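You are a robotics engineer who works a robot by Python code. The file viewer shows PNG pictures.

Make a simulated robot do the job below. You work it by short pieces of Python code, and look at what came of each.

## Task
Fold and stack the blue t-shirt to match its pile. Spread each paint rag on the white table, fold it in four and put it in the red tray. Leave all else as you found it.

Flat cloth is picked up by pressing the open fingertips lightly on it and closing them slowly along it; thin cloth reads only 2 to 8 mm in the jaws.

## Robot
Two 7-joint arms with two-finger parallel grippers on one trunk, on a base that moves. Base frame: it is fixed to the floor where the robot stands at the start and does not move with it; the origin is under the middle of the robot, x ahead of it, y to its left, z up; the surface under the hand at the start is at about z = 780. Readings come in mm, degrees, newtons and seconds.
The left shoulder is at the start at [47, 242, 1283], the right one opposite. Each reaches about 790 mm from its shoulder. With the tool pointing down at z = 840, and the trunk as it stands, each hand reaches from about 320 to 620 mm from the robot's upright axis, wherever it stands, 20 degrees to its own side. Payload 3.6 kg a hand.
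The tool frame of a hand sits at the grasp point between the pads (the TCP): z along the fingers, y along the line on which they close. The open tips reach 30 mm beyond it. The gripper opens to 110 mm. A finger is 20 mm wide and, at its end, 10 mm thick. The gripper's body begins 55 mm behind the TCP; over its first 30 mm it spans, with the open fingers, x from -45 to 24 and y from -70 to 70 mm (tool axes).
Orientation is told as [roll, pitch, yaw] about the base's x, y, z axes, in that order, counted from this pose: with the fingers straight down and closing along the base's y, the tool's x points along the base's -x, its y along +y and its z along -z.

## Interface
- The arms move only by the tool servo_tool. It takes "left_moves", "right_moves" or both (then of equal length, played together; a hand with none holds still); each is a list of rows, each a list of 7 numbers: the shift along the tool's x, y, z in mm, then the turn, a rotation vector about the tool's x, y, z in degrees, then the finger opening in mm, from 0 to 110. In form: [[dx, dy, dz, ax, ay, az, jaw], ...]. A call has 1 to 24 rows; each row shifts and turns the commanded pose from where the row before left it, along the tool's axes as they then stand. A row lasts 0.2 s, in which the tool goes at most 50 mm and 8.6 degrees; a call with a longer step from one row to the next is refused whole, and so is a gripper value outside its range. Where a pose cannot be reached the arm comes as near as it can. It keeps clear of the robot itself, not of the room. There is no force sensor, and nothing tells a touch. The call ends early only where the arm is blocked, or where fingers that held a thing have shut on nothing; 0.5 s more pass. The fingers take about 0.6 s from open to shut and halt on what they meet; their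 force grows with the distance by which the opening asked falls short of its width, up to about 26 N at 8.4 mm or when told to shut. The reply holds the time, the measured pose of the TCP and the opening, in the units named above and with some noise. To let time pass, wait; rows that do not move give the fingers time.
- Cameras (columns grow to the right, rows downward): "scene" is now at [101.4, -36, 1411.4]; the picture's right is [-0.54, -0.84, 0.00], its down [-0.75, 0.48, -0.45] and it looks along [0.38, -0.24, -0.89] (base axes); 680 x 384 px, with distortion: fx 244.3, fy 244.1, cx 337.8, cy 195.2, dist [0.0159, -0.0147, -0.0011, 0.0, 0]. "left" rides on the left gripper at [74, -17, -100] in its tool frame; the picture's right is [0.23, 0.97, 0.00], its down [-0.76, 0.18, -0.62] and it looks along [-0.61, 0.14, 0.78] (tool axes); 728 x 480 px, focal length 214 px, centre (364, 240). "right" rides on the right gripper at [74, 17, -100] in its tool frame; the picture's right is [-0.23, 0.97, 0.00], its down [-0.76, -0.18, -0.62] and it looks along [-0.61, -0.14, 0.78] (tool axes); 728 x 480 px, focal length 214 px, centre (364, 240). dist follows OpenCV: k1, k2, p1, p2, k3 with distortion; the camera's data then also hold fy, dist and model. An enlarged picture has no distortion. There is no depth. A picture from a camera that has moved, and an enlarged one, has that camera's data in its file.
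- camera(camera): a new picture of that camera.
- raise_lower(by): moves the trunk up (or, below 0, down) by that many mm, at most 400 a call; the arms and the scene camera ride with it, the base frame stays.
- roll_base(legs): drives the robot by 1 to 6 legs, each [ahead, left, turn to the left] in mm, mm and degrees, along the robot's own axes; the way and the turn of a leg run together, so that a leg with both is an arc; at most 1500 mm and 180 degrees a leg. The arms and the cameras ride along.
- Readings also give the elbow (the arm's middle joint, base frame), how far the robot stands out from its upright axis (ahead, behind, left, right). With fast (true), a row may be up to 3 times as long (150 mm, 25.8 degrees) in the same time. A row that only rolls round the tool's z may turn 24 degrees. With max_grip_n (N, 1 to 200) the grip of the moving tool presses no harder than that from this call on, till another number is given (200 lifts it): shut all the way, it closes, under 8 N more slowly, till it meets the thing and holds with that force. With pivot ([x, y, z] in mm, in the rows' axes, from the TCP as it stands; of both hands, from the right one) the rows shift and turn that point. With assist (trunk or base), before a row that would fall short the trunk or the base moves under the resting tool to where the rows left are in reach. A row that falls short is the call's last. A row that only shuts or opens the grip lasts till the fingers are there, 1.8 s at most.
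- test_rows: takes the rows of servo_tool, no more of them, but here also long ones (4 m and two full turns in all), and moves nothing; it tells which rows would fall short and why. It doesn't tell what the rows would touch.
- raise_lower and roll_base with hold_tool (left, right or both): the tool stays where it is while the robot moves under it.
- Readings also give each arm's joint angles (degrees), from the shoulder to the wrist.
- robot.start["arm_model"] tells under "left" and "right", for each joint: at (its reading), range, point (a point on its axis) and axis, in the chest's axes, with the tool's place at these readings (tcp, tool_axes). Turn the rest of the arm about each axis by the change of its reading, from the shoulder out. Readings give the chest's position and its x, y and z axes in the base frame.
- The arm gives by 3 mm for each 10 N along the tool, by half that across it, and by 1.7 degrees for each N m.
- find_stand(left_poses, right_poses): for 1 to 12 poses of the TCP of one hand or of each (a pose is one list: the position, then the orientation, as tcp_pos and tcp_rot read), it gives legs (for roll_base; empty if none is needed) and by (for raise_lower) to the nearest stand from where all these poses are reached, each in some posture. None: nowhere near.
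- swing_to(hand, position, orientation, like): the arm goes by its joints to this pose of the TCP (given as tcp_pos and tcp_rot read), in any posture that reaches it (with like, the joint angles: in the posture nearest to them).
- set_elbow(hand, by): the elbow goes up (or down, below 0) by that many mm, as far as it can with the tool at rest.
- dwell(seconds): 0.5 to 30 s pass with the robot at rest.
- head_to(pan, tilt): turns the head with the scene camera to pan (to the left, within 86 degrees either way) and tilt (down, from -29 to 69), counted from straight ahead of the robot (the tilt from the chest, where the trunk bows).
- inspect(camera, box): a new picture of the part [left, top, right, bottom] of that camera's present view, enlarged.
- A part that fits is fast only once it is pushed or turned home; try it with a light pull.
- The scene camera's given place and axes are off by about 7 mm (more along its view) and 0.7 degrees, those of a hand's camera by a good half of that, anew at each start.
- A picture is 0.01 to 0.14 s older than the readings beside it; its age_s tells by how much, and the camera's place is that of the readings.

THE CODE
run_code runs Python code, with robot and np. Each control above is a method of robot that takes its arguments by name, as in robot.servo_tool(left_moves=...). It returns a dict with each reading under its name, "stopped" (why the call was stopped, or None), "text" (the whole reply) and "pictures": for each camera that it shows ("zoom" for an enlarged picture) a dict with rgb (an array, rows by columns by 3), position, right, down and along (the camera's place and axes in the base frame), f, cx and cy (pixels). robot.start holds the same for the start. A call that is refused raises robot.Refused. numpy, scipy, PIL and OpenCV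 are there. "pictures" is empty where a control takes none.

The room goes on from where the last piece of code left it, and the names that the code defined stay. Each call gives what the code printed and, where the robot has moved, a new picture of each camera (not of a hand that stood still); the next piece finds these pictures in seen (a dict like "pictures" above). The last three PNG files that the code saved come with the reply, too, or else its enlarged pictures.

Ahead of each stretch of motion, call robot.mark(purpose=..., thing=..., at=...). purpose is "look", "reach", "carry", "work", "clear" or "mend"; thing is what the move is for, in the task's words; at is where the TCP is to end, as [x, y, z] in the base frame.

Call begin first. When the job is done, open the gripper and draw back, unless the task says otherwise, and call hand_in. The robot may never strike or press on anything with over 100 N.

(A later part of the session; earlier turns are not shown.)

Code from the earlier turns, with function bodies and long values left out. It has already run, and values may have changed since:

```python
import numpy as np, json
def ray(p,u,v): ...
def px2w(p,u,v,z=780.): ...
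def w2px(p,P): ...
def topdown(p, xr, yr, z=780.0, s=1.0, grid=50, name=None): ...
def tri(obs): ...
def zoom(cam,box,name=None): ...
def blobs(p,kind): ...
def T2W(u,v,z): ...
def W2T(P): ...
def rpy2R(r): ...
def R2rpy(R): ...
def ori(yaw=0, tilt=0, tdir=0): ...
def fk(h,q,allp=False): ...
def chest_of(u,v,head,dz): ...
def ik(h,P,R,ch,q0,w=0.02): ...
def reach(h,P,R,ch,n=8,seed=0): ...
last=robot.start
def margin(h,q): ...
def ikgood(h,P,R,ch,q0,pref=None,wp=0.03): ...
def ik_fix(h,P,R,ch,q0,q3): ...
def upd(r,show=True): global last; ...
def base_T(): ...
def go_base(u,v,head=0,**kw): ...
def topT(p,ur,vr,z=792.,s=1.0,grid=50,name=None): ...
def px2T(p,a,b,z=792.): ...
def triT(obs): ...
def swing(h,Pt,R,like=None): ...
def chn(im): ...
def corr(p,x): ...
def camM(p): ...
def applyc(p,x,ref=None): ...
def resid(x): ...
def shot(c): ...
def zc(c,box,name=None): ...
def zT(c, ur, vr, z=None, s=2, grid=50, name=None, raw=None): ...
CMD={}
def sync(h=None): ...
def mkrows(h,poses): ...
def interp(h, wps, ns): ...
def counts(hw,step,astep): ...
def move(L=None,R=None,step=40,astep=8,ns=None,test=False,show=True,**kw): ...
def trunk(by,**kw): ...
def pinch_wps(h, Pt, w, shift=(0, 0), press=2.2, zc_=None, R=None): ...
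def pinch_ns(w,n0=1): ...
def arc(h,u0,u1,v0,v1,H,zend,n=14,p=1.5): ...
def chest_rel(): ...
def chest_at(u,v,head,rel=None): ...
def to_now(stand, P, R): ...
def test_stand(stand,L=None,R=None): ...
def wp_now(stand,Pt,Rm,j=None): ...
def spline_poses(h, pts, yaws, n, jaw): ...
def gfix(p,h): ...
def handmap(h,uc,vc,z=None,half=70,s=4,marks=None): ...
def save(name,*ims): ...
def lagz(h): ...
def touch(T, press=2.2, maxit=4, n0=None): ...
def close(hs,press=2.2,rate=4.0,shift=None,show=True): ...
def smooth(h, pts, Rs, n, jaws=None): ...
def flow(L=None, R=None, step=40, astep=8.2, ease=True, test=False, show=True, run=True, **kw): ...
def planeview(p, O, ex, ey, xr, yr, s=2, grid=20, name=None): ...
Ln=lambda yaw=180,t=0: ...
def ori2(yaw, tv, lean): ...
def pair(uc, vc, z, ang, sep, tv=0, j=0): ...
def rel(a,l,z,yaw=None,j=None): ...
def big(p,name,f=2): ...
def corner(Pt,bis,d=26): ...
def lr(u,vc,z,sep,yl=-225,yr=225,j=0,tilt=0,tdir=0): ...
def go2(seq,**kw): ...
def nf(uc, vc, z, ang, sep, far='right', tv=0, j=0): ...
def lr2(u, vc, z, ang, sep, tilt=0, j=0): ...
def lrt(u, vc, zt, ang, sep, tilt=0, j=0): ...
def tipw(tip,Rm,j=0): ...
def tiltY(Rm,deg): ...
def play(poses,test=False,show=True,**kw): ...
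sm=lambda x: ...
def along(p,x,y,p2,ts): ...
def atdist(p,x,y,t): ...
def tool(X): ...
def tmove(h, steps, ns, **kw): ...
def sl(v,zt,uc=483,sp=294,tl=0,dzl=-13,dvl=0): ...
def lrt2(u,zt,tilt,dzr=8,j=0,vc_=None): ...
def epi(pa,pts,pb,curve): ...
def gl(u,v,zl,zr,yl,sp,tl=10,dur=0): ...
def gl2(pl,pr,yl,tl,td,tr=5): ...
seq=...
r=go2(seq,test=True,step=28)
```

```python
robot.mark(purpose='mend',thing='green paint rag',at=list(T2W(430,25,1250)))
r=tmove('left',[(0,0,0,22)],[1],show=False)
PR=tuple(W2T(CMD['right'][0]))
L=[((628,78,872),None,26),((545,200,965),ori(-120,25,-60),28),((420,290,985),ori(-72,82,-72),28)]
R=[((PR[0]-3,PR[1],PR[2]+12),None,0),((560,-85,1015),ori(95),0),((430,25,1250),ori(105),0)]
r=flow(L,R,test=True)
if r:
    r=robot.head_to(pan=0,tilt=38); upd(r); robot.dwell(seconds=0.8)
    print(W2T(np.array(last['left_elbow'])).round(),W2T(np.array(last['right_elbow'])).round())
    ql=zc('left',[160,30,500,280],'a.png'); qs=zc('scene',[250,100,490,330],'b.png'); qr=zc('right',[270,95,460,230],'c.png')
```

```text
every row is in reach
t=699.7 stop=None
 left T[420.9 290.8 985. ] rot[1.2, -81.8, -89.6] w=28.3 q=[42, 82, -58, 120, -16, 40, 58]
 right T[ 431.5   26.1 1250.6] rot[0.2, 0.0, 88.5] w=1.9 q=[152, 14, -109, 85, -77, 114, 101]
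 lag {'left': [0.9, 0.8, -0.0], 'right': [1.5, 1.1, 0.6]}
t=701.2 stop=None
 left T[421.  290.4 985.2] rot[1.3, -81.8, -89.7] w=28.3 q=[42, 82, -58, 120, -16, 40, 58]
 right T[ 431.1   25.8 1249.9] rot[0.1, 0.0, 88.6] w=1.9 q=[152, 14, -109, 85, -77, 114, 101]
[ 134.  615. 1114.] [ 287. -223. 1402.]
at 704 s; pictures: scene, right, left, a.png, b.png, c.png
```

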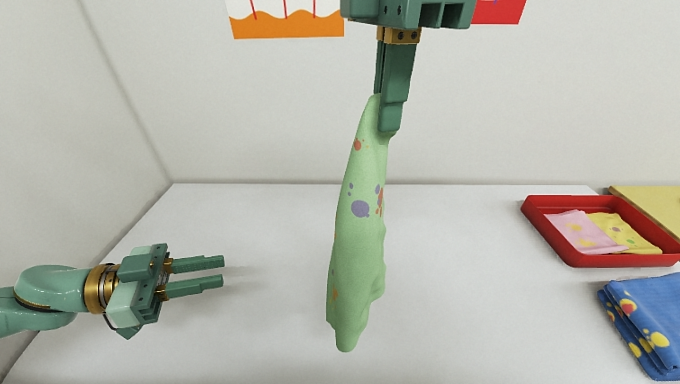

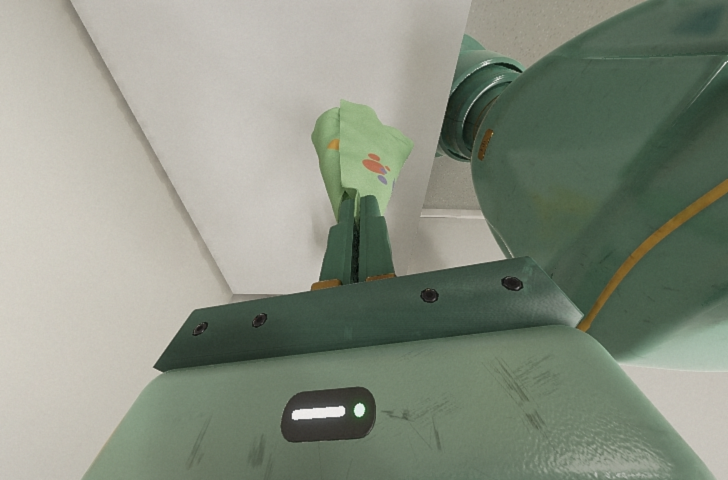

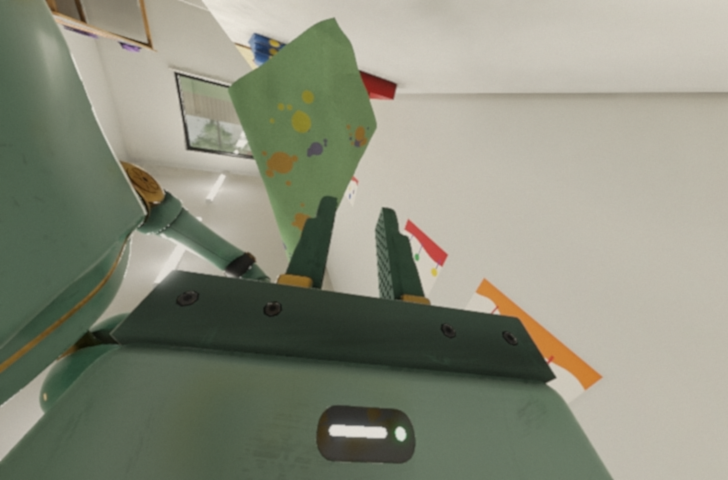

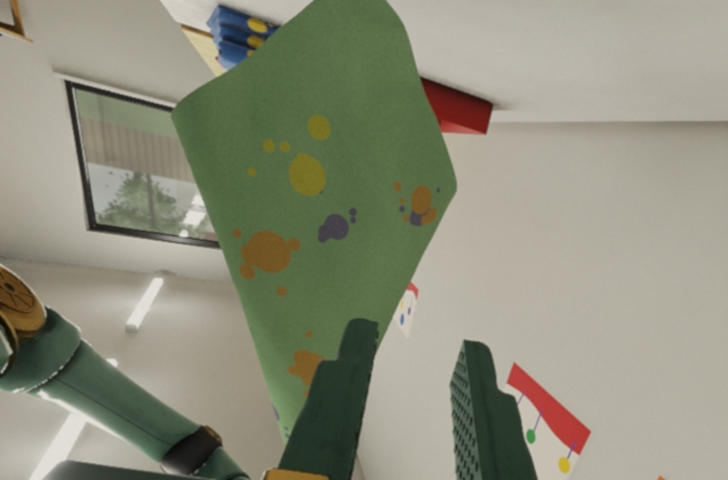

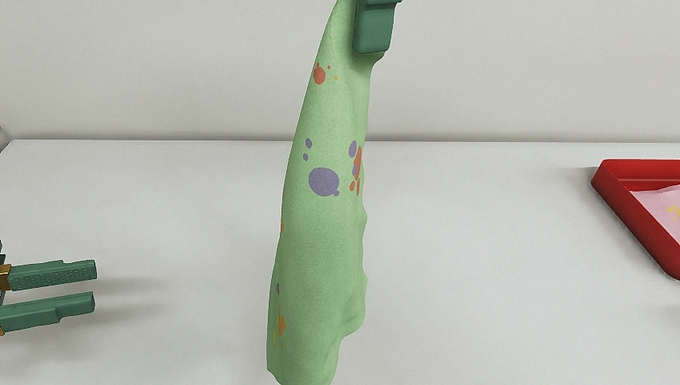

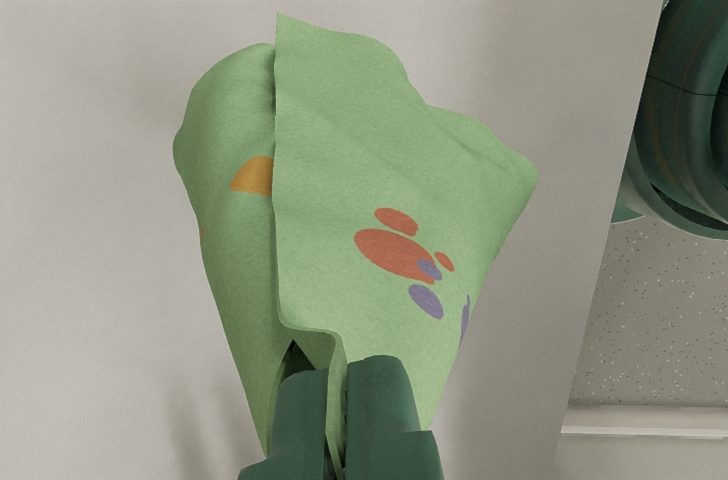

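```python
ps=shot('scene'); qs=zc('scene',[290,220,450,360],'b.png')
for z in (900,920,940,960): 
    X=px2T(qr,278,15,z); print(z,X,w2px(qs,T2W(*X)[None]))
print('A lobe',triT([(qr,174,150),(ql,456,185)]),'near lobe',triT([(qr,537,178),(ql,172,113)]))
```

```text
900 [471.1  -8.9 900. ] (array([367.90963876]), array([160.01414583]))
920 [469.6 -10.6 920. ] (array([373.41615929]), array([145.32248905]))
940 [468.  -12.4 940. ] (array([379.42260421]), array([129.87587029]))
960 [466.5 -14.2 960. ] (array([385.78137915]), array([113.33954719]))
A lobe (array([524.8,  47.7, 929.8]), array([0.1, 0.1])) near lobe (array([334.1,  58.3, 928.8]), array([1.6, 1.6]))
at 704 s; pictures: b.png
```

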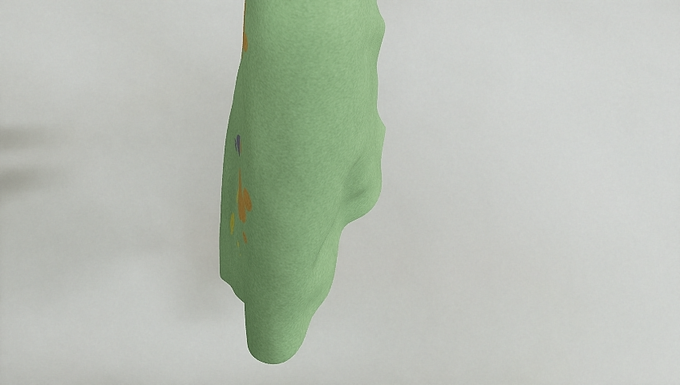

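```python
robot.mark(purpose='reach',thing='green paint rag',at=list(T2W(474,65,960)))
Rg=ori(-98,85,-98)
r=flow(L=[tipw((470,200,972),ori(-88,84,-88),27),tipw((482,115,960),Rg,26)],R=[((430,25,1250),ori(155),0),((430,25,1250),ori(190),0)],test=True,step=32,astep=7)
if r:
    robot.dwell(seconds=1.0)
    ql=zc('left',[230,60,500,260],'a.png'); qr=zc('right',[250,60,480,230],'c.png')
```

```text
every row is in reach
t=706.7 stop=None
 left T[487.4 144.5 962.5] rot[0.9, -85.0, -115.5] w=25.5 q=[63, 44, -70, 91, -45, 64, 68]
 right T[ 430.9   25.5 1249.6] rot[-0.1, 0.0, 173.5] w=1.9 q=[149, 15, -105, 85, -82, 117, 17]
 lag {'left': [1.3, -0.1, -0.1], 'right': [0.9, 0.5, -0.4]}
at 709 s; pictures: scene, right, left, a.png, c.png
```

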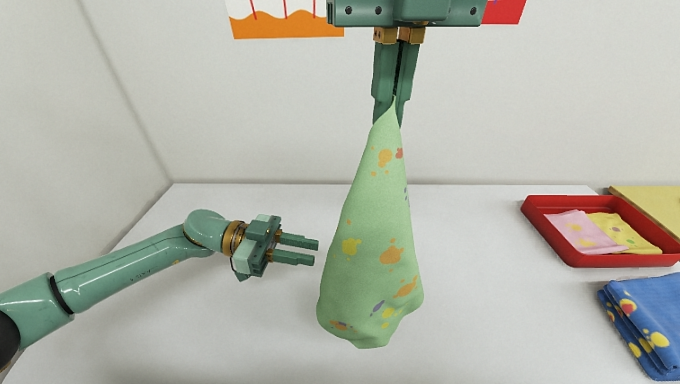

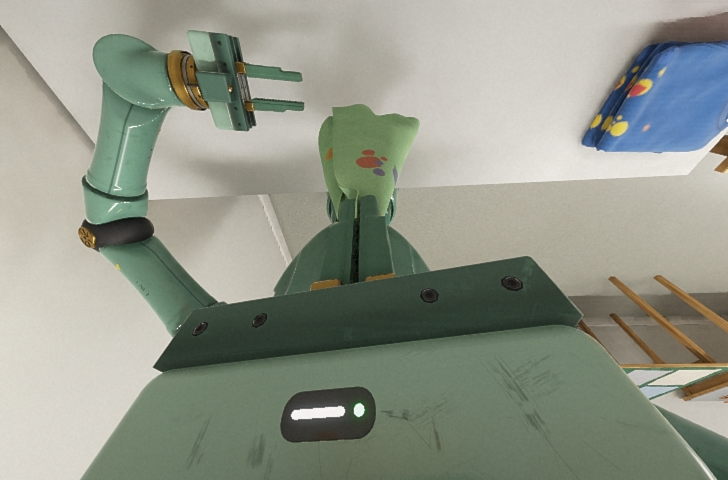

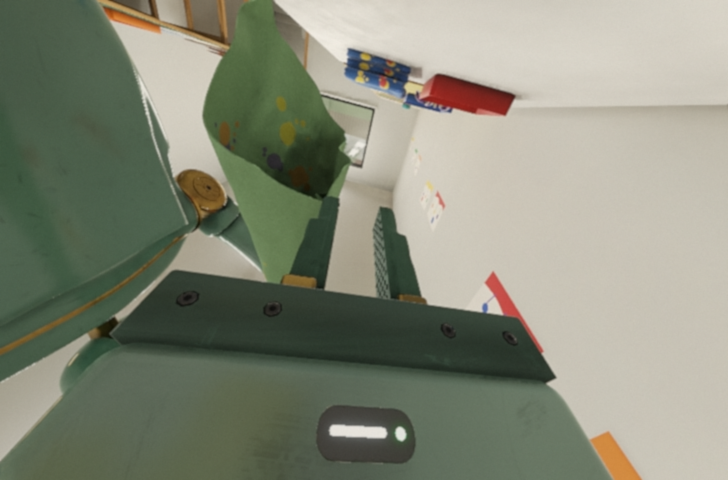

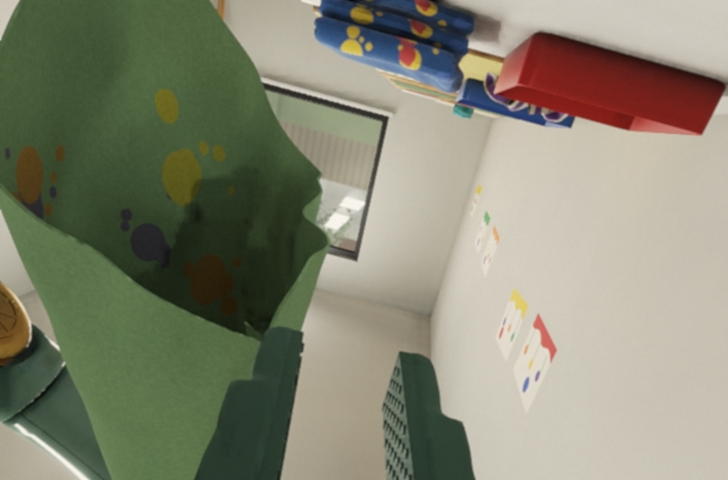

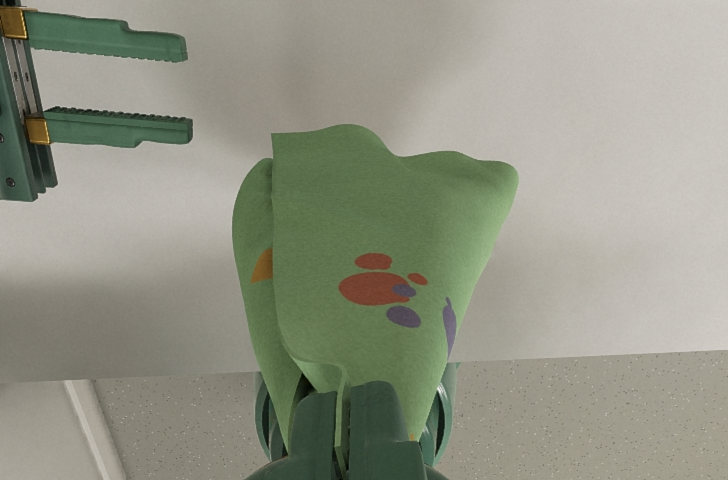

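```python
P,Rm,j=CMD['left']; Pm=np.array(last['left_tcp_pos'])
for y in (-12.8,12.8):
    X=Pm+Rm@np.array([-10,y,30]); print('tip top',W2T(X).round(1),w2px(qr,X[None]))
print('seen',px2T(qr,192,119,970),px2T(qr,187,60,970))
for z in (935,945,955): print('C',px2T(qr,272,133,z),'hem',px2T(qr,320,131,z),px2T(qr,350,124,z),'lobe',px2T(qr,272,160,z+5),px2T(qr,250,170,z+5), w2px(ql,T2W(*px2T(qr,272,133,z))[None]))
print(triT([(qr,350,124),(ql,328,240)]))
```

```text
tip top [470.5 115.8 969.8] (array([189.96870165]), array([132.05860131]))
tip top [495.8 112.2 969.8] (array([184.77109604]), array([73.93757939]))
seen [476.2 113.2 970. ] [501.3 109.6 970. ]
C [463.1  76.1 935. ] hem [462.2  47.7 935. ] [464.4  29.8 935. ] lobe [450.   77.7 940. ] [445.7  91.7 940. ] (array([318.71068969]), array([235.47845047]))
C [464.2  74.8 945. ] hem [463.2  47.1 945. ] [465.5  29.6 945. ] lobe [451.4  76.4 950. ] [447.2  90.1 950. ] (array([317.32049201]), array([265.98536328]))
C [465.3  73.6 955. ] hem [464.3  46.6 955. ] [466.5  29.5 955. ] lobe [452.8  75.1 960. ] [448.7  88.4 960. ] (array([315.97507428]), array([294.40188895]))
(array([462.9,  30. , 945.7]), array([2.6, 2.6]))
at 709 s; pictures: none, as the robot has not moved
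```

```python
q8=zc('left',[295,135,385,225],'a.png')
for z in (935,945,955,965,975): 
    X=px2T(qr,272,133,z)+[-5.6,2.6,0]; print(z,X,w2px(q8,T2W(*X)[None]))
```

```text
935 [457.5  78.7 935. ] (array([355.47443014]), array([116.73277682]))
945 [458.6  77.4 945. ] (array([353.87182556]), array([185.69640548]))
955 [459.7  76.2 955. ] (array([352.24433966]), array([249.86712533]))
965 [460.7  74.9 965. ] (array([350.25954807]), array([309.26336756]))
975 [461.8  73.7 975. ] (array([348.86095611]), array([365.0357106]))
at 709 s; pictures: a.png
```

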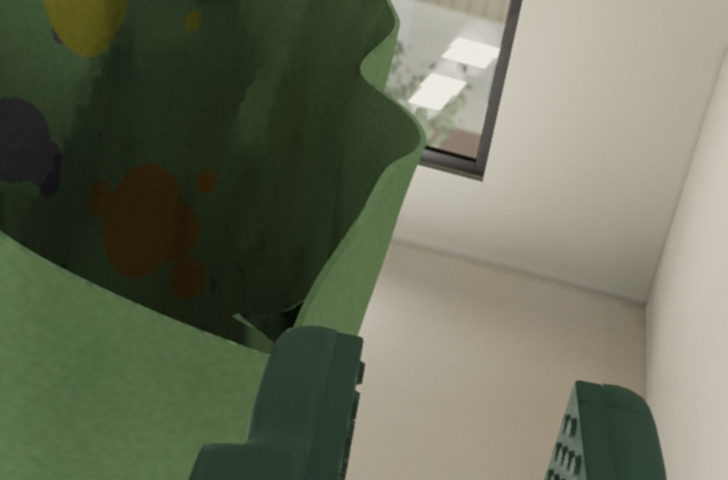

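```python
Rg=ori(-94,85,-94)
r=move(L=[tipw((461,97,972),Rg,22)],ns=[3])
ql=zc('left',[295,125,425,245],'a.png'); qr=zc('right',[270,70,400,170],'c.png')
```

```text
t=709.8 stop=None
 left T[463.8 127.4 975.3] rot[0.2, -84.9, -110.8] w=22.4 q=[61, 47, -69, 102, -44, 51, 77]
 right T[ 430.9   25.6 1249.7] rot[-0.1, 0.0, 173.4] w=1.9 q=[149, 15, -105, 85, -82, 117, 17]
 lag {'left': [0.7, 0.6, 0.7]}
at 710 s; pictures: scene, left, a.png, c.png
```

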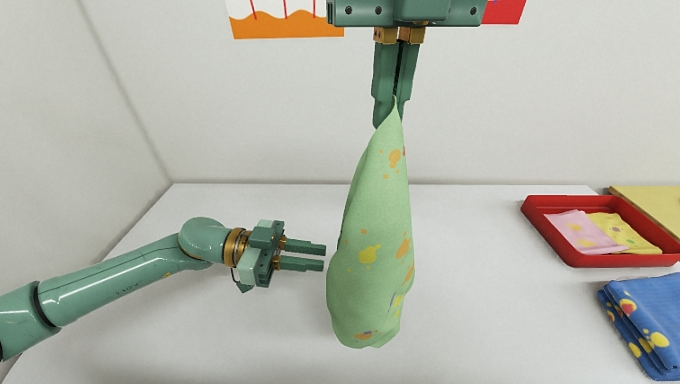

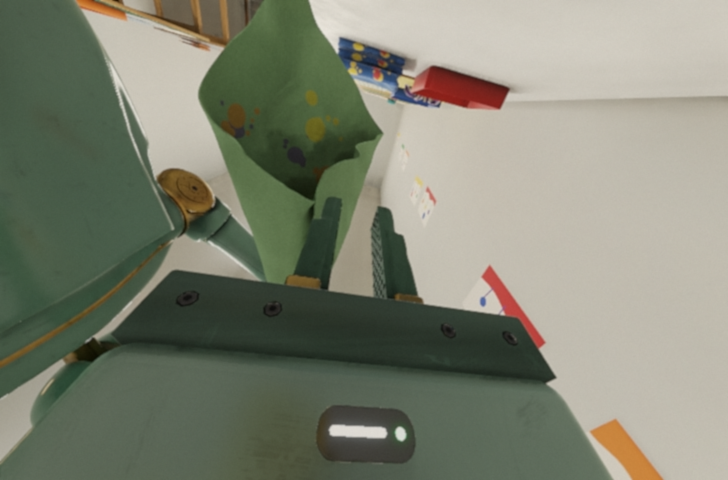

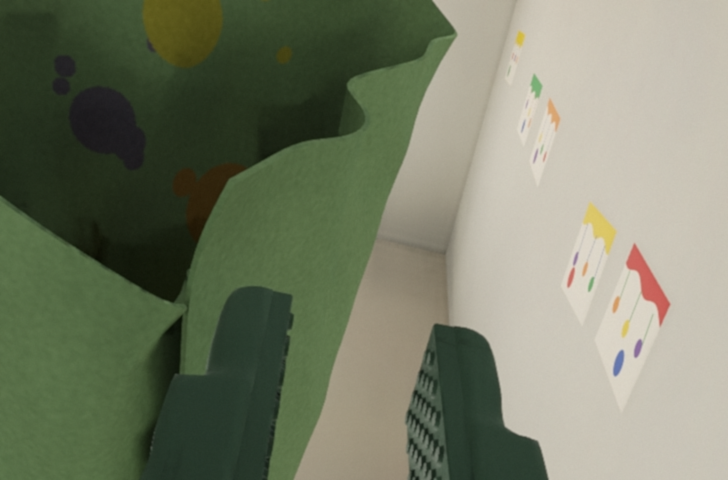

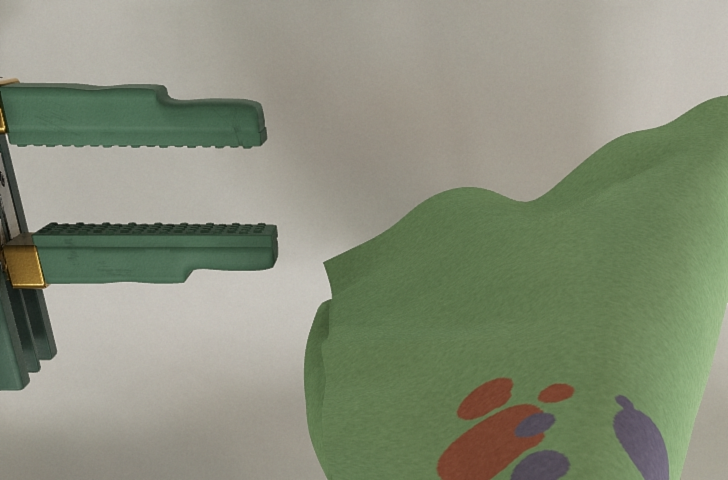

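```python
robot.dwell(seconds=4.0)
q9=zc('right',[270,70,400,170],'b.png')
robot.dwell(seconds=0.7)
ql=zc('left',[295,125,425,245],'a.png'); qr=zc('right',[270,70,400,170],'c.png')
```

```text
at 717 s; pictures: scene, b.png, a.png, c.png
```

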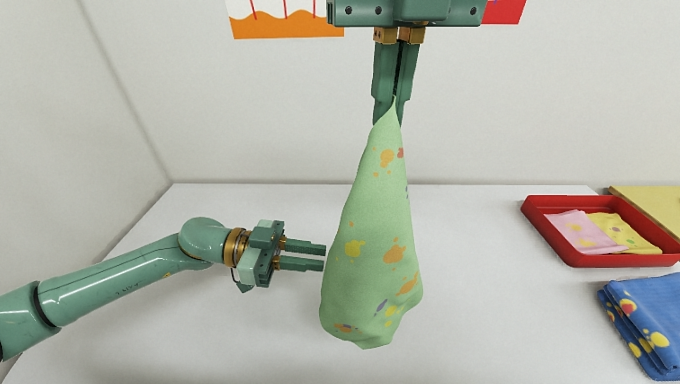

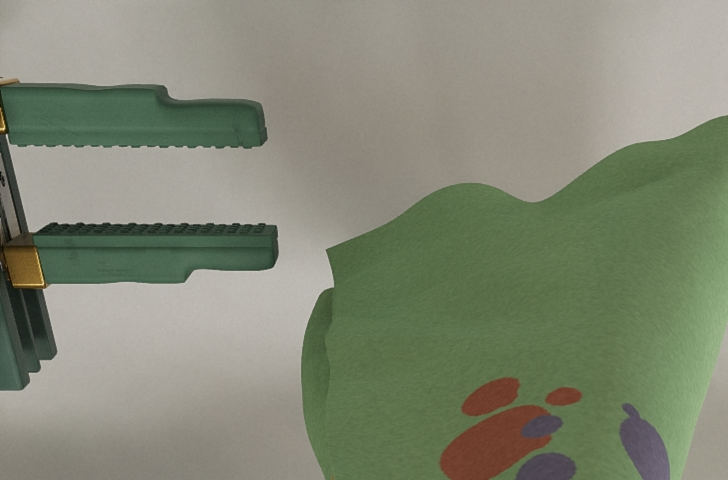

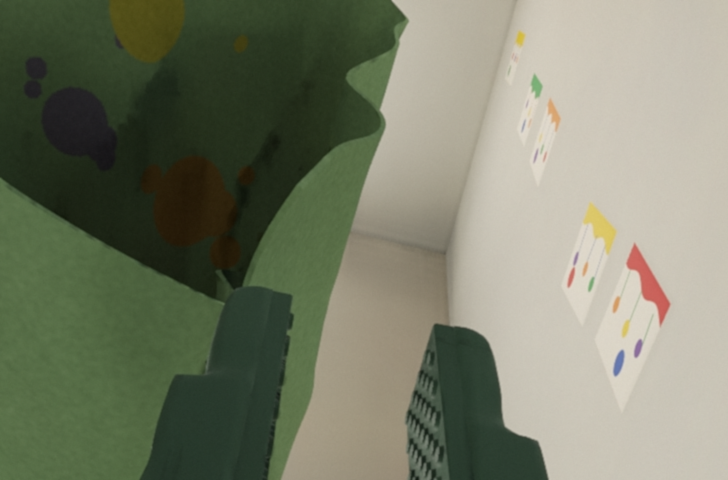

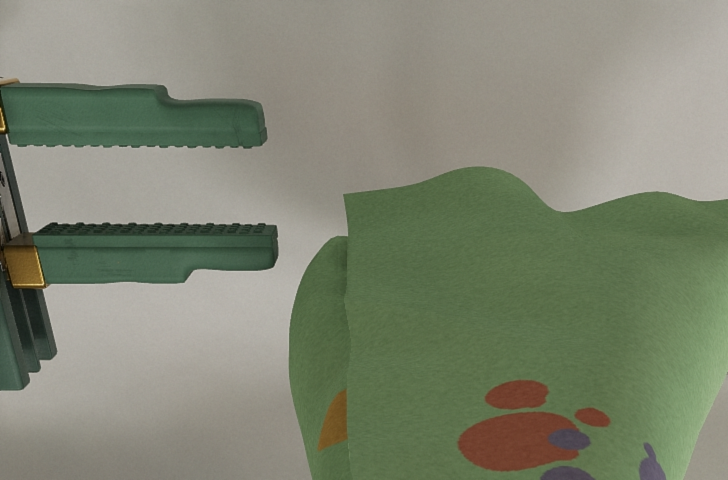

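```python
robot.dwell(seconds=14.0)
def cpos():
    q=zc('right',[270,70,400,170]); im=q['rgb'].astype(int); m=(im[...,1]-im[...,2]>35)&(im[...,1]>im[...,0]+10)
    m[:,:292]=0; m[:140]=0
    ys,xs=np.nonzero(m[:, :380]); k=np.argmin(ys+0.6*xs); return xs[k],ys[k]
for i in range(5): print(cpos()); robot.dwell(seconds=0.5)
ql=zc('left',[295,125,425,245],'a.png'); qr=zc('right',[270,70,400,170],'c.png')
```

```text
(np.int64(335), np.int64(227))
(np.int64(336), np.int64(221))
(np.int64(339), np.int64(214))
(np.int64(341), np.int64(208))
(np.int64(341), np.int64(207))
at 734 s; pictures: scene, a.png, c.png
```

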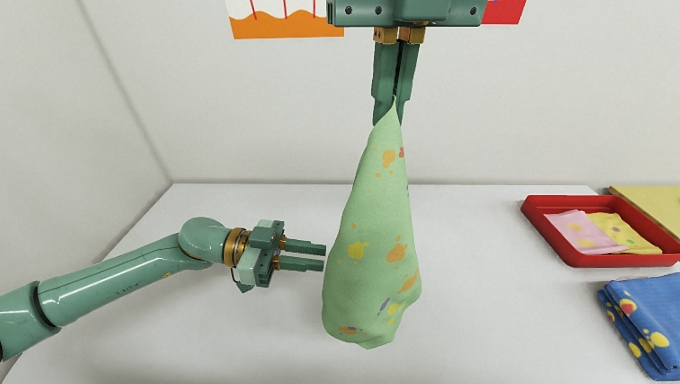

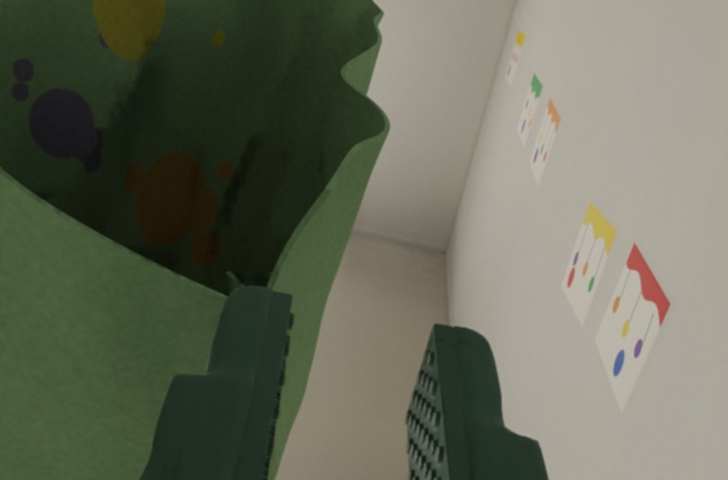

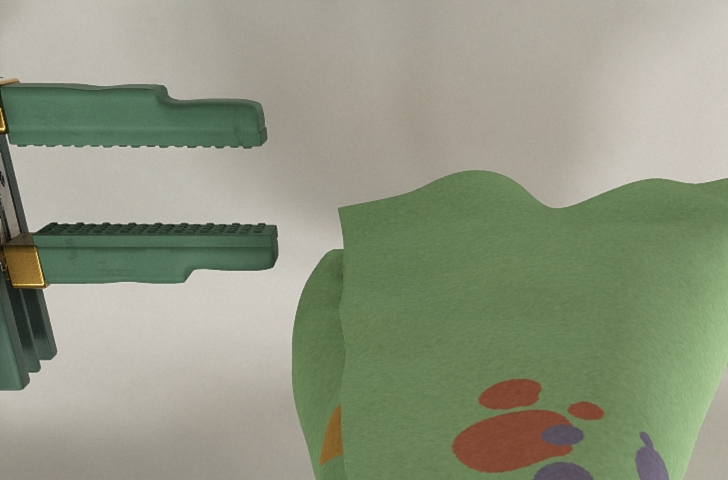

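```python
print(triT([(qr,338,207),(ql,327,188)]), triT([(qr,480,170),(ql,389,125)]), triT([(qr,555,208),(ql,341,72)]))
print('lobe',triT([(qr,335,250),(ql,225,297)]))
Pm=np.array(last['left_tcp_pos']); Rm=CMD['left'][1]
print('near tip seen',triT([(qr,277,224),(ql,291,294)]),'nominal',W2T(Pm+Rm@np.array([10,-11.2,30])),W2T(Pm+Rm@np.array([10,11.2,30])), W2T(Rm[:,1]))
```

```text
(array([454.1,  80.4, 950.7]), array([2.8, 2.8])) (array([461.8,  31.1, 947.8]), array([2., 2.])) (array([448. ,   6.4, 943.3]), array([2.3, 2.3]))
lobe (array([442.1,  81.3, 973.5]), array([5.6, 5.6]))
near tip seen (array([452.4,  99.7, 963.4]), array([2.6, 2.6])) nominal [450.62630634  99.21597614 962.72338074] [472.97174106  97.65343113 962.72338074] [ 9.97564050e-01 -6.97564737e-02 -2.66725414e-16]
at 734 s; pictures: none, as the robot has not moved
```

```python
r=tmove('left',[(7,-6,9,22),(7,-5,45,22)],[1,3])
ql=zc('left',[295,125,425,245],'a.png'); qr=zc('right',[270,70,400,170],'c.png')
```

```text
t=734.8 stop=None
 left T[455.6  83.7 963.7] rot[0.2, -85.0, -110.9] w=22.4 q=[60, 41, -72, 102, -45, 44, 80]
 right T[ 430.8   25.7 1249.8] rot[-0.1, 0.0, 173.4] w=1.9 q=[149, 15, -105, 85, -82, 117, 17]
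 lag {'left': [0.6, 0.7, -0.0]}
at 737 s; pictures: scene, left, a.png, c.png
```

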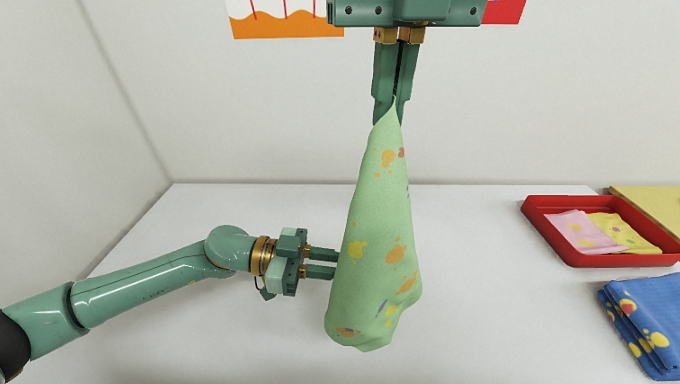

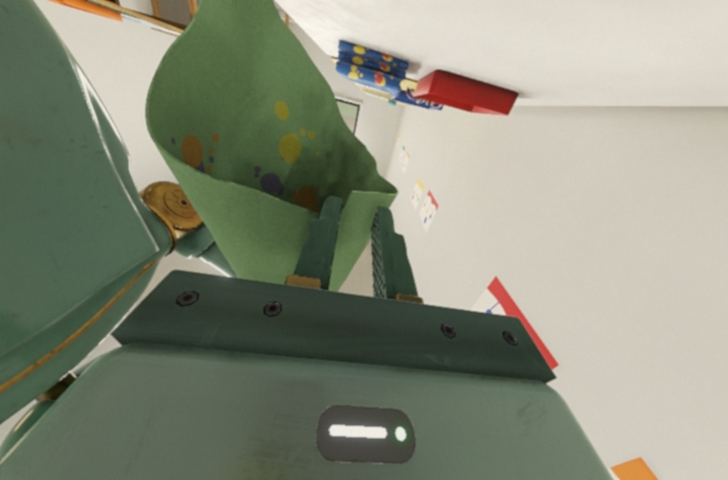

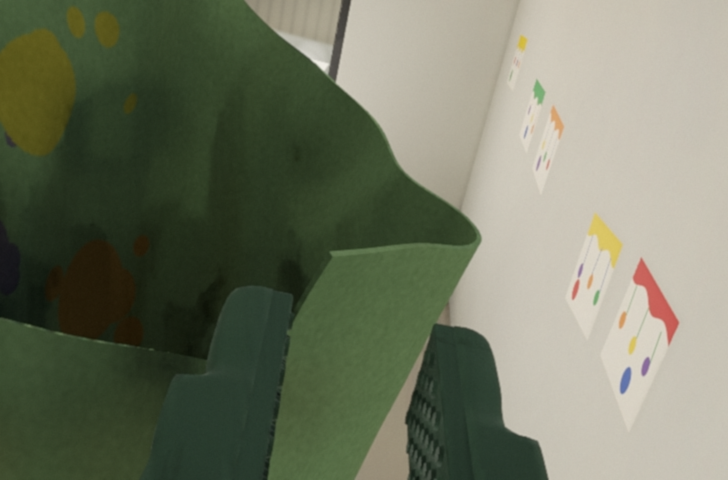

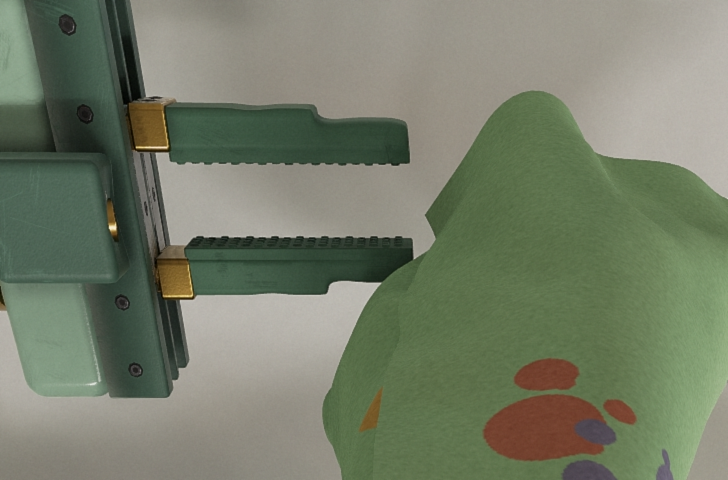

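```python
ql=zc('left',[295,125,425,245],'a.png'); qr=zc('right',[290,85,390,175],'c.png'); qr0=zc('right',[270,70,400,170])
print('C',triT([(qr0,426,216),(ql,331,252)]),'fold',triT([(qr0,535,91),(ql,480,238)]))
print('near tip',triT([(qr0,412,238),(ql,291,294)]),'far tip',triT([(qr0,409,163),(ql,436,325)]))
qs=zc('scene',[290,220,400,310],'b.png')
```

```text
C (array([448.7,  51.3, 945. ]), array([2.5, 2.5])) fold (array([479.5,  11.1, 949. ]), array([4.8, 4.8]))
near tip (array([443.6,  56.4, 951.5]), array([2.3, 2.3])) far tip (array([466.8,  54.2, 952.4]), array([1.1, 1.1]))
at 737 s; pictures: a.png, c.png, b.png
```

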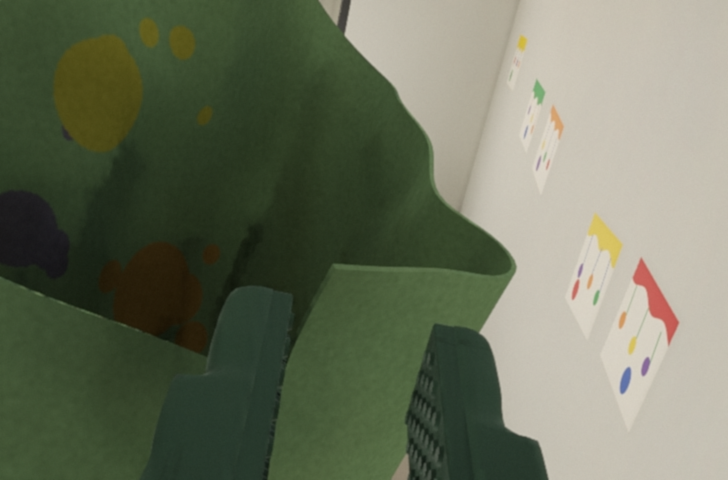

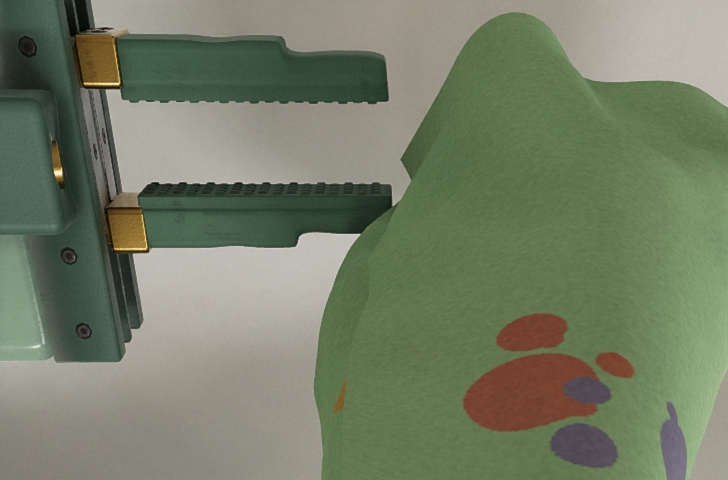

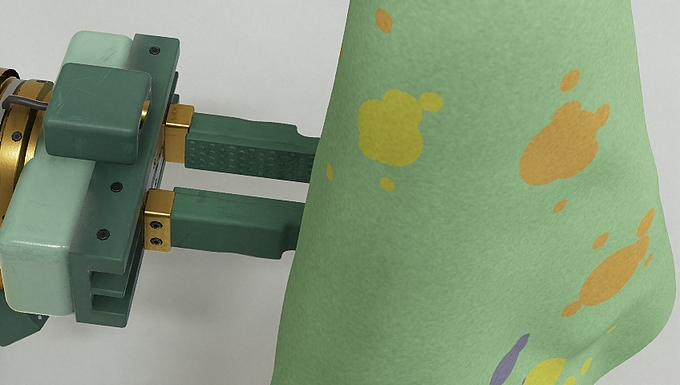

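```python
r=tmove('left',[(0,0,-30,22),(13,-4,-32,26)],[5,2])
robot.dwell(seconds=2.0)
ql=zc('left',[295,125,425,245],'a.png'); qr=zc('right',[270,70,400,170],'c.png')
```

```text
t=738.9 stop=None
 left T[454.1 116.5 953.8] rot[0.6, -85.0, -111.2] w=26.4 q=[58, 46, -70, 102, -44, 49, 75]
 right T[ 430.9   25.6 1249.8] rot[-0.1, 0.0, 173.4] w=1.9 q=[149, 15, -105, 85, -82, 117, 17]
 lag {'left': [0.8, 0.2, 0.2]}
at 741 s; pictures: scene, left, a.png, c.png
```

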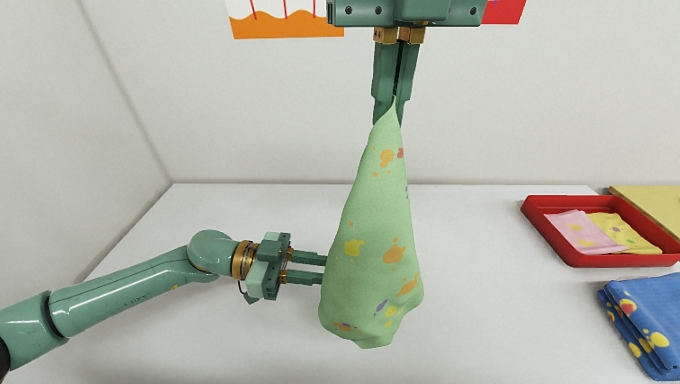

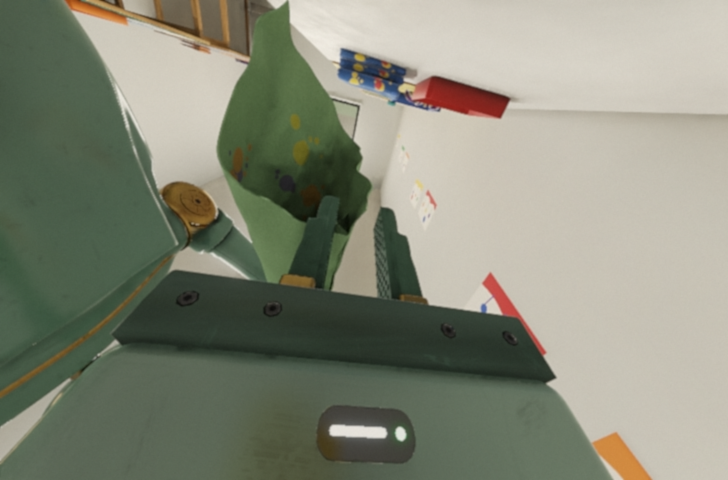

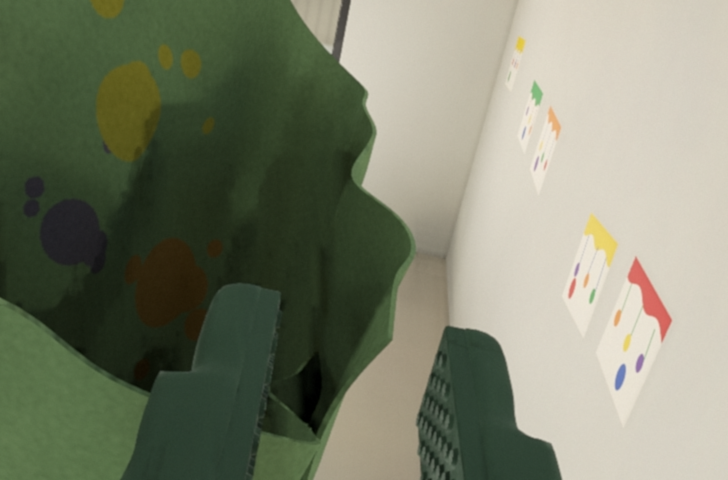

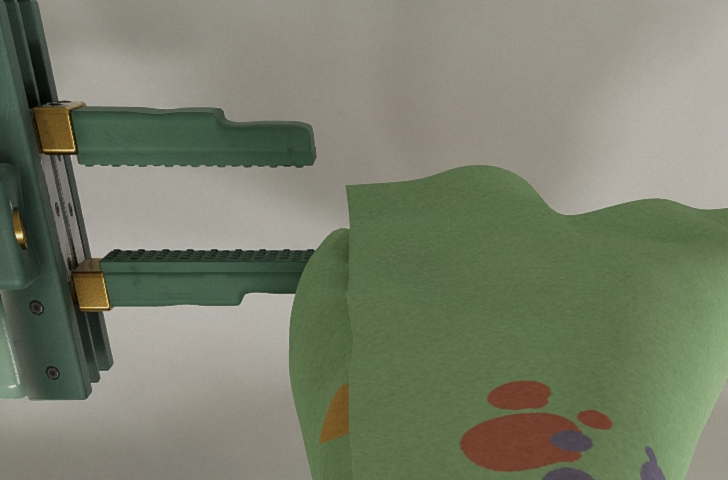

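```python
print(triT([(qr,346,185),(ql,392,340)]))
r=tmove('left',[(0,0,4,35),(-2,0,38,35)],[1,3])
ql=zc('left',[295,125,425,245],'a.png'); qr=zc('right',[270,70,400,170],'c.png')
```

```text
(array([460.8,  76.1, 951.4]), array([2.2, 2.2]))
t=742.4 stop=None
 left T[451.6  78.6 952.4] rot[0.2, -85.0, -110.8] w=35.3 q=[59, 41, -72, 101, -46, 44, 79]
 right T[ 430.9   25.5 1249.7] rot[-0.1, 0.0, 173.4] w=1.9 q=[149, 15, -105, 85, -82, 117, 17]
 lag {'left': [0.9, 0.3, 0.2]}
at 744 s; pictures: scene, left, a.png, c.png
```

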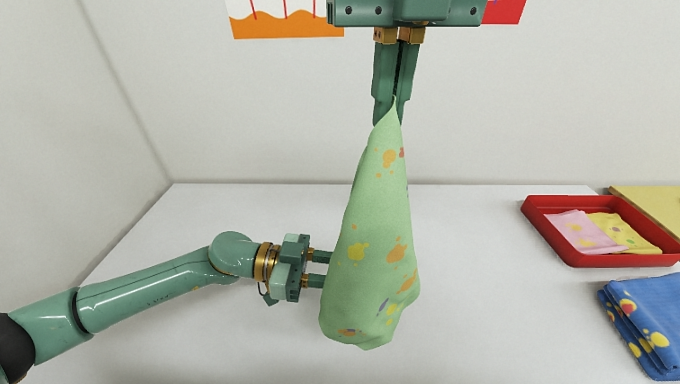

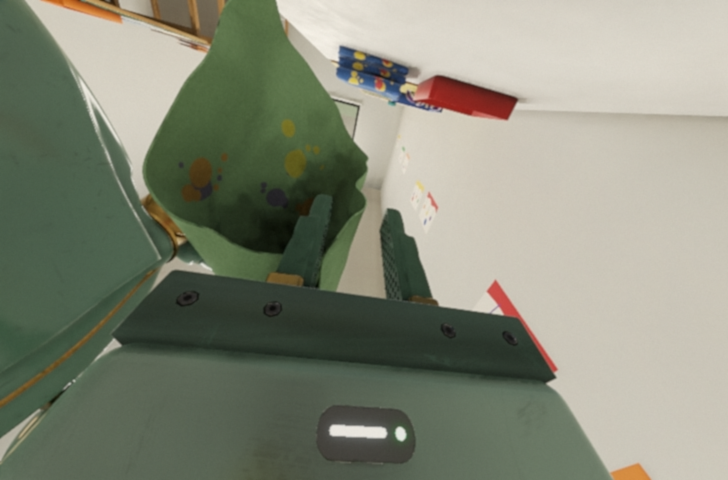

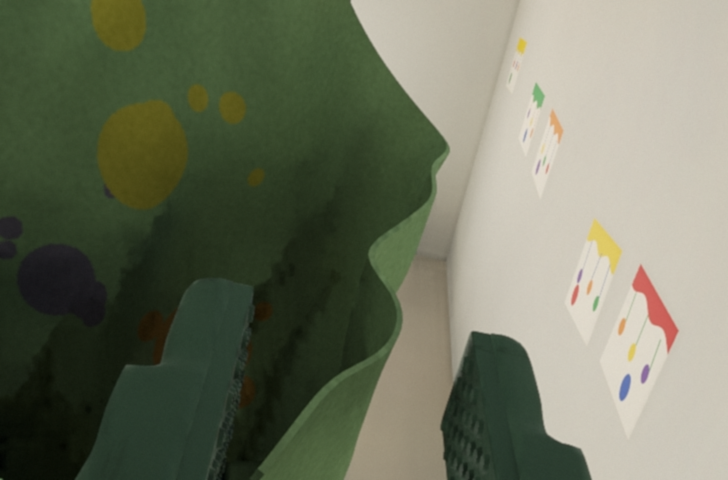

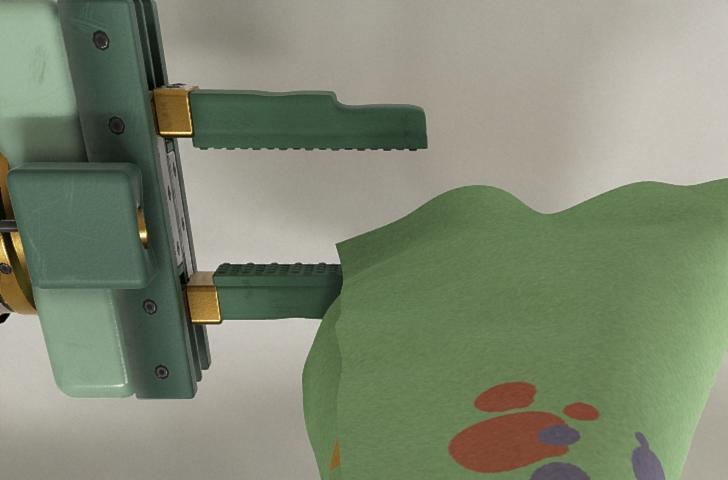

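```python
r=tmove('left',[(-5,0,0,24),(-5.5,0,0,0)],[1,1])
if last['left_opening' if 'left_opening' in last else [k for k in last if k.startswith('left') and ('open' in k or 'width' in k or 'jaw' in k)][0]]>4: robot.dwell(seconds=0.6)
ql=zc('left',[295,160,425,280],'a.png'); qr=zc('right',[270,70,400,170],'c.png')
```

```text
t=744.4 stop=None
 left T[451.5  78.5 958.1] rot[-0.3, -85.0, -110.3] w=1.9 q=[60, 41, -72, 102, -46, 43, 80]
 right T[ 430.9   25.6 1249.7] rot[-0.1, 0.0, 173.4] w=1.9 q=[149, 15, -105, 85, -82, 117, 17]
 lag {'left': [0.9, 0.6, 0.4]}
at 745 s; pictures: scene, left, a.png, c.png
```

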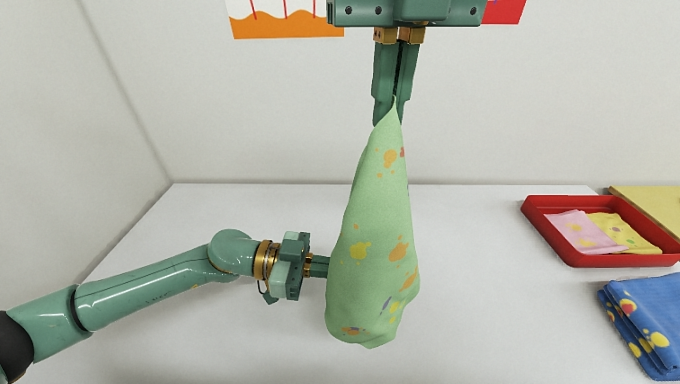

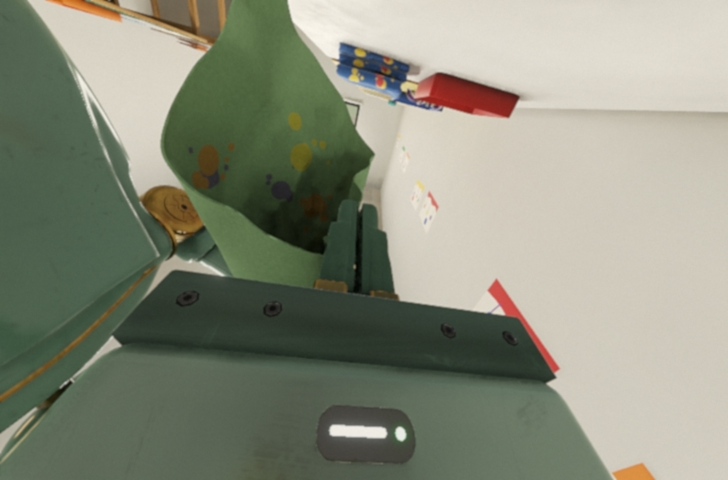

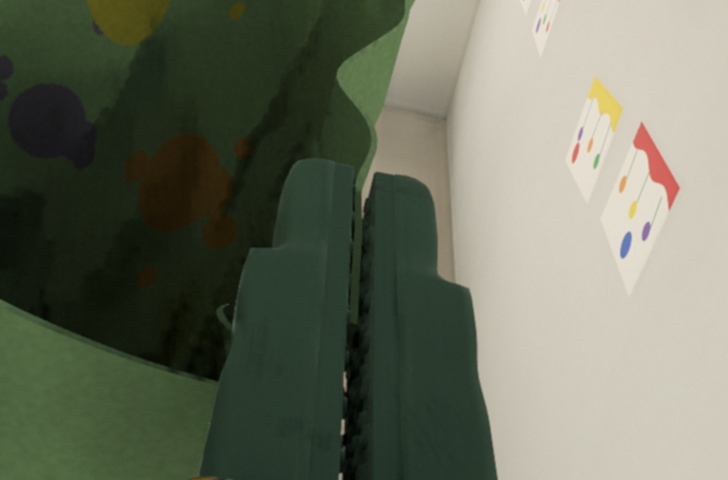

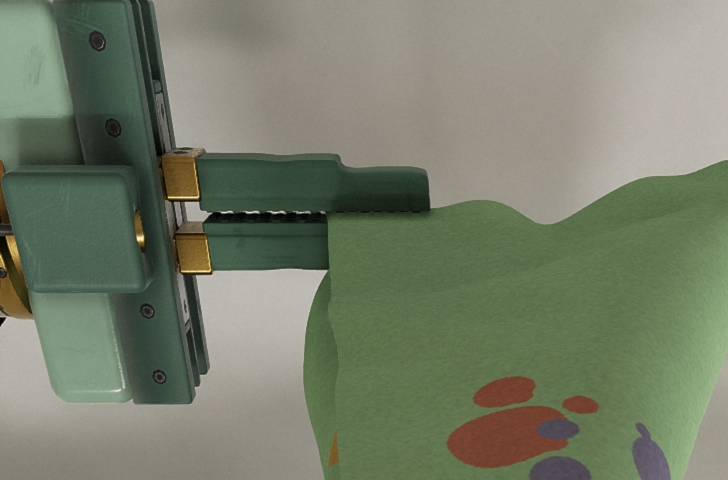

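```python
robot.mark(purpose='work',thing='green paint rag',at=list(T2W(335,160,1130)))
L=[];R=[]
for s in (0.2,0.4,0.6,0.8,1.0):
    rt=np.array([430,25,1220])*(1-s)+np.array([328,-107,1128])*s
    Rr=ori(190-10*s,35*s,90); R.append(tipw(rt,Rr,0))
    ph=np.radians(11.6+78.4*s); rr=256
    anc=rt+np.array([20-10*s,2+rr*np.sin(ph),-rr*np.cos(ph)])
    hd=-94+4*s; Rm=ori(hd,85-81*s,hd)
    L.append((tuple(anc+10*W2T(Rm[:,0])),Rm,0))
r=flow(L,R,test=True,step=32,astep=7)
if r:
    r=robot.head_to(pan=-3,tilt=58); upd(r)
    qs=zc('scene',[160,90,560,330],'b.png')
```

```text
every row is in reach
t=748.1 stop=None
 left T[ 338.1  161.3 1127.3] rot[0.3, -4.0, -106.2] w=1.9 q=[138, 34, -97, 127, -84, 96, 150]
 right T[ 329.4 -124.5 1152.9] rot[-34.9, 0.0, 163.8] w=1.9 q=[137, 75, -96, 135, -71, 87, 37]
 lag {'left': [0.1, 0.3, -0.0], 'right': [1.4, -0.3, 0.3]}
t=749.5 stop=None
 left T[ 337.7  161.  1127.1] rot[0.3, -4.1, -106.3] w=1.9 q=[138, 34, -97, 127, -84, 96, 150]
 right T[ 329.6 -124.3 1153.1] rot[-34.9, 0.0, 163.9] w=1.9 q=[137, 75, -96, 135, -71, 87, 37]
at 750 s; pictures: scene, right, left, b.png
```

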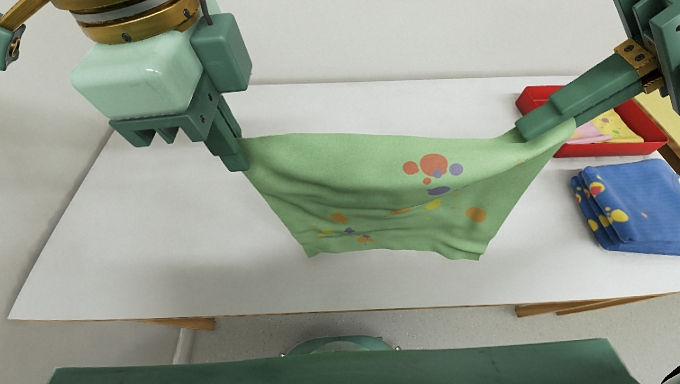

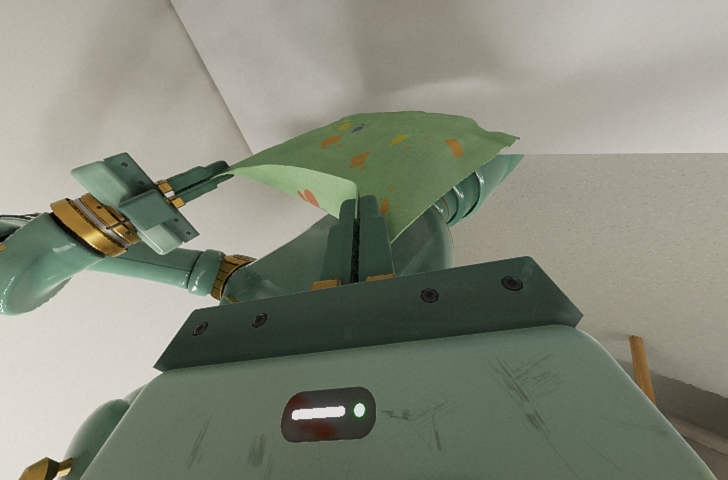

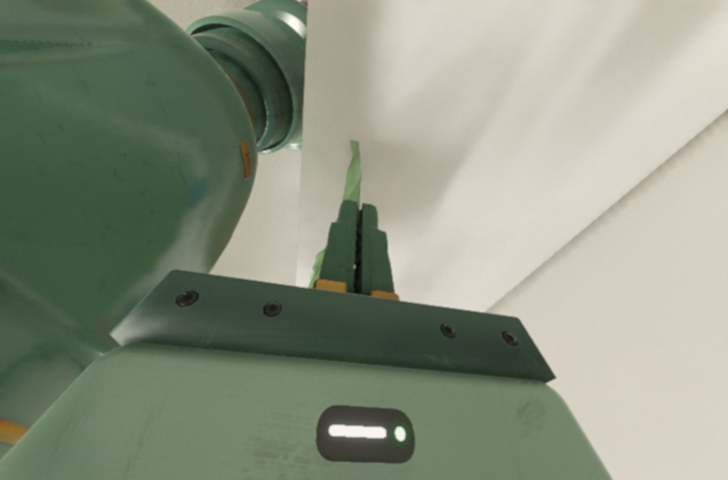

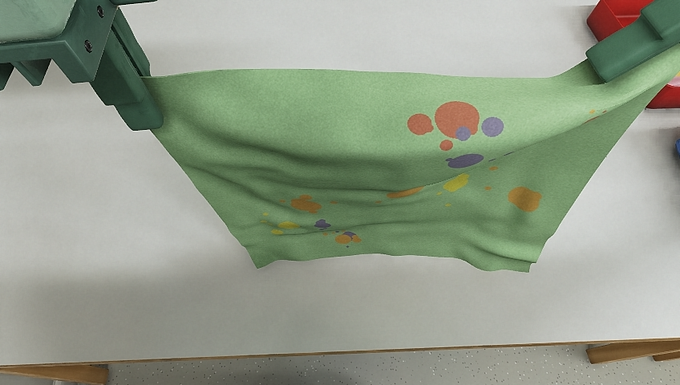

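```python
robot.mark(purpose='work',thing='green paint rag',at=list(T2W(614,165,822)))
def gl3(pl,pr,tr): return [tipw(pl,ori(-90,4,-90),0),tipw(pr,ori(180,tr,90),0)]
seq=[gl3((340,163,1052),(333,-107,1082),35),gl3((478,164,918),(482,-107,942),33),gl3((586,164,816),(600,-107,828),30),gl3((616,163,792),(634,-106,795),28)]
r=go2(seq,test=True,step=32)
if r:
    qs=zT('scene',(280,700),(-200,220),z=787,s=1.6,grid=50,name='a.png',raw='b.png')
```

```text
every row is in reach
t=753.6 stop=None
 left T[615.8 165.6 822.3] rot[0.1, -4.1, -106.3] w=1.9 q=[95, 9, -116, 53, -94, 74, 110]
 right T[ 635.2 -119.7  821.3] rot[-28.1, 0.1, 163.6] w=1.9 q=[89, 26, -107, 49, -71, 69, -10]
 lag {'left': [-0.2, 0.5, 0.4], 'right': [1.2, 0.3, -0.2]}
at 754 s; pictures: scene, right, left, b.png, a.png
```

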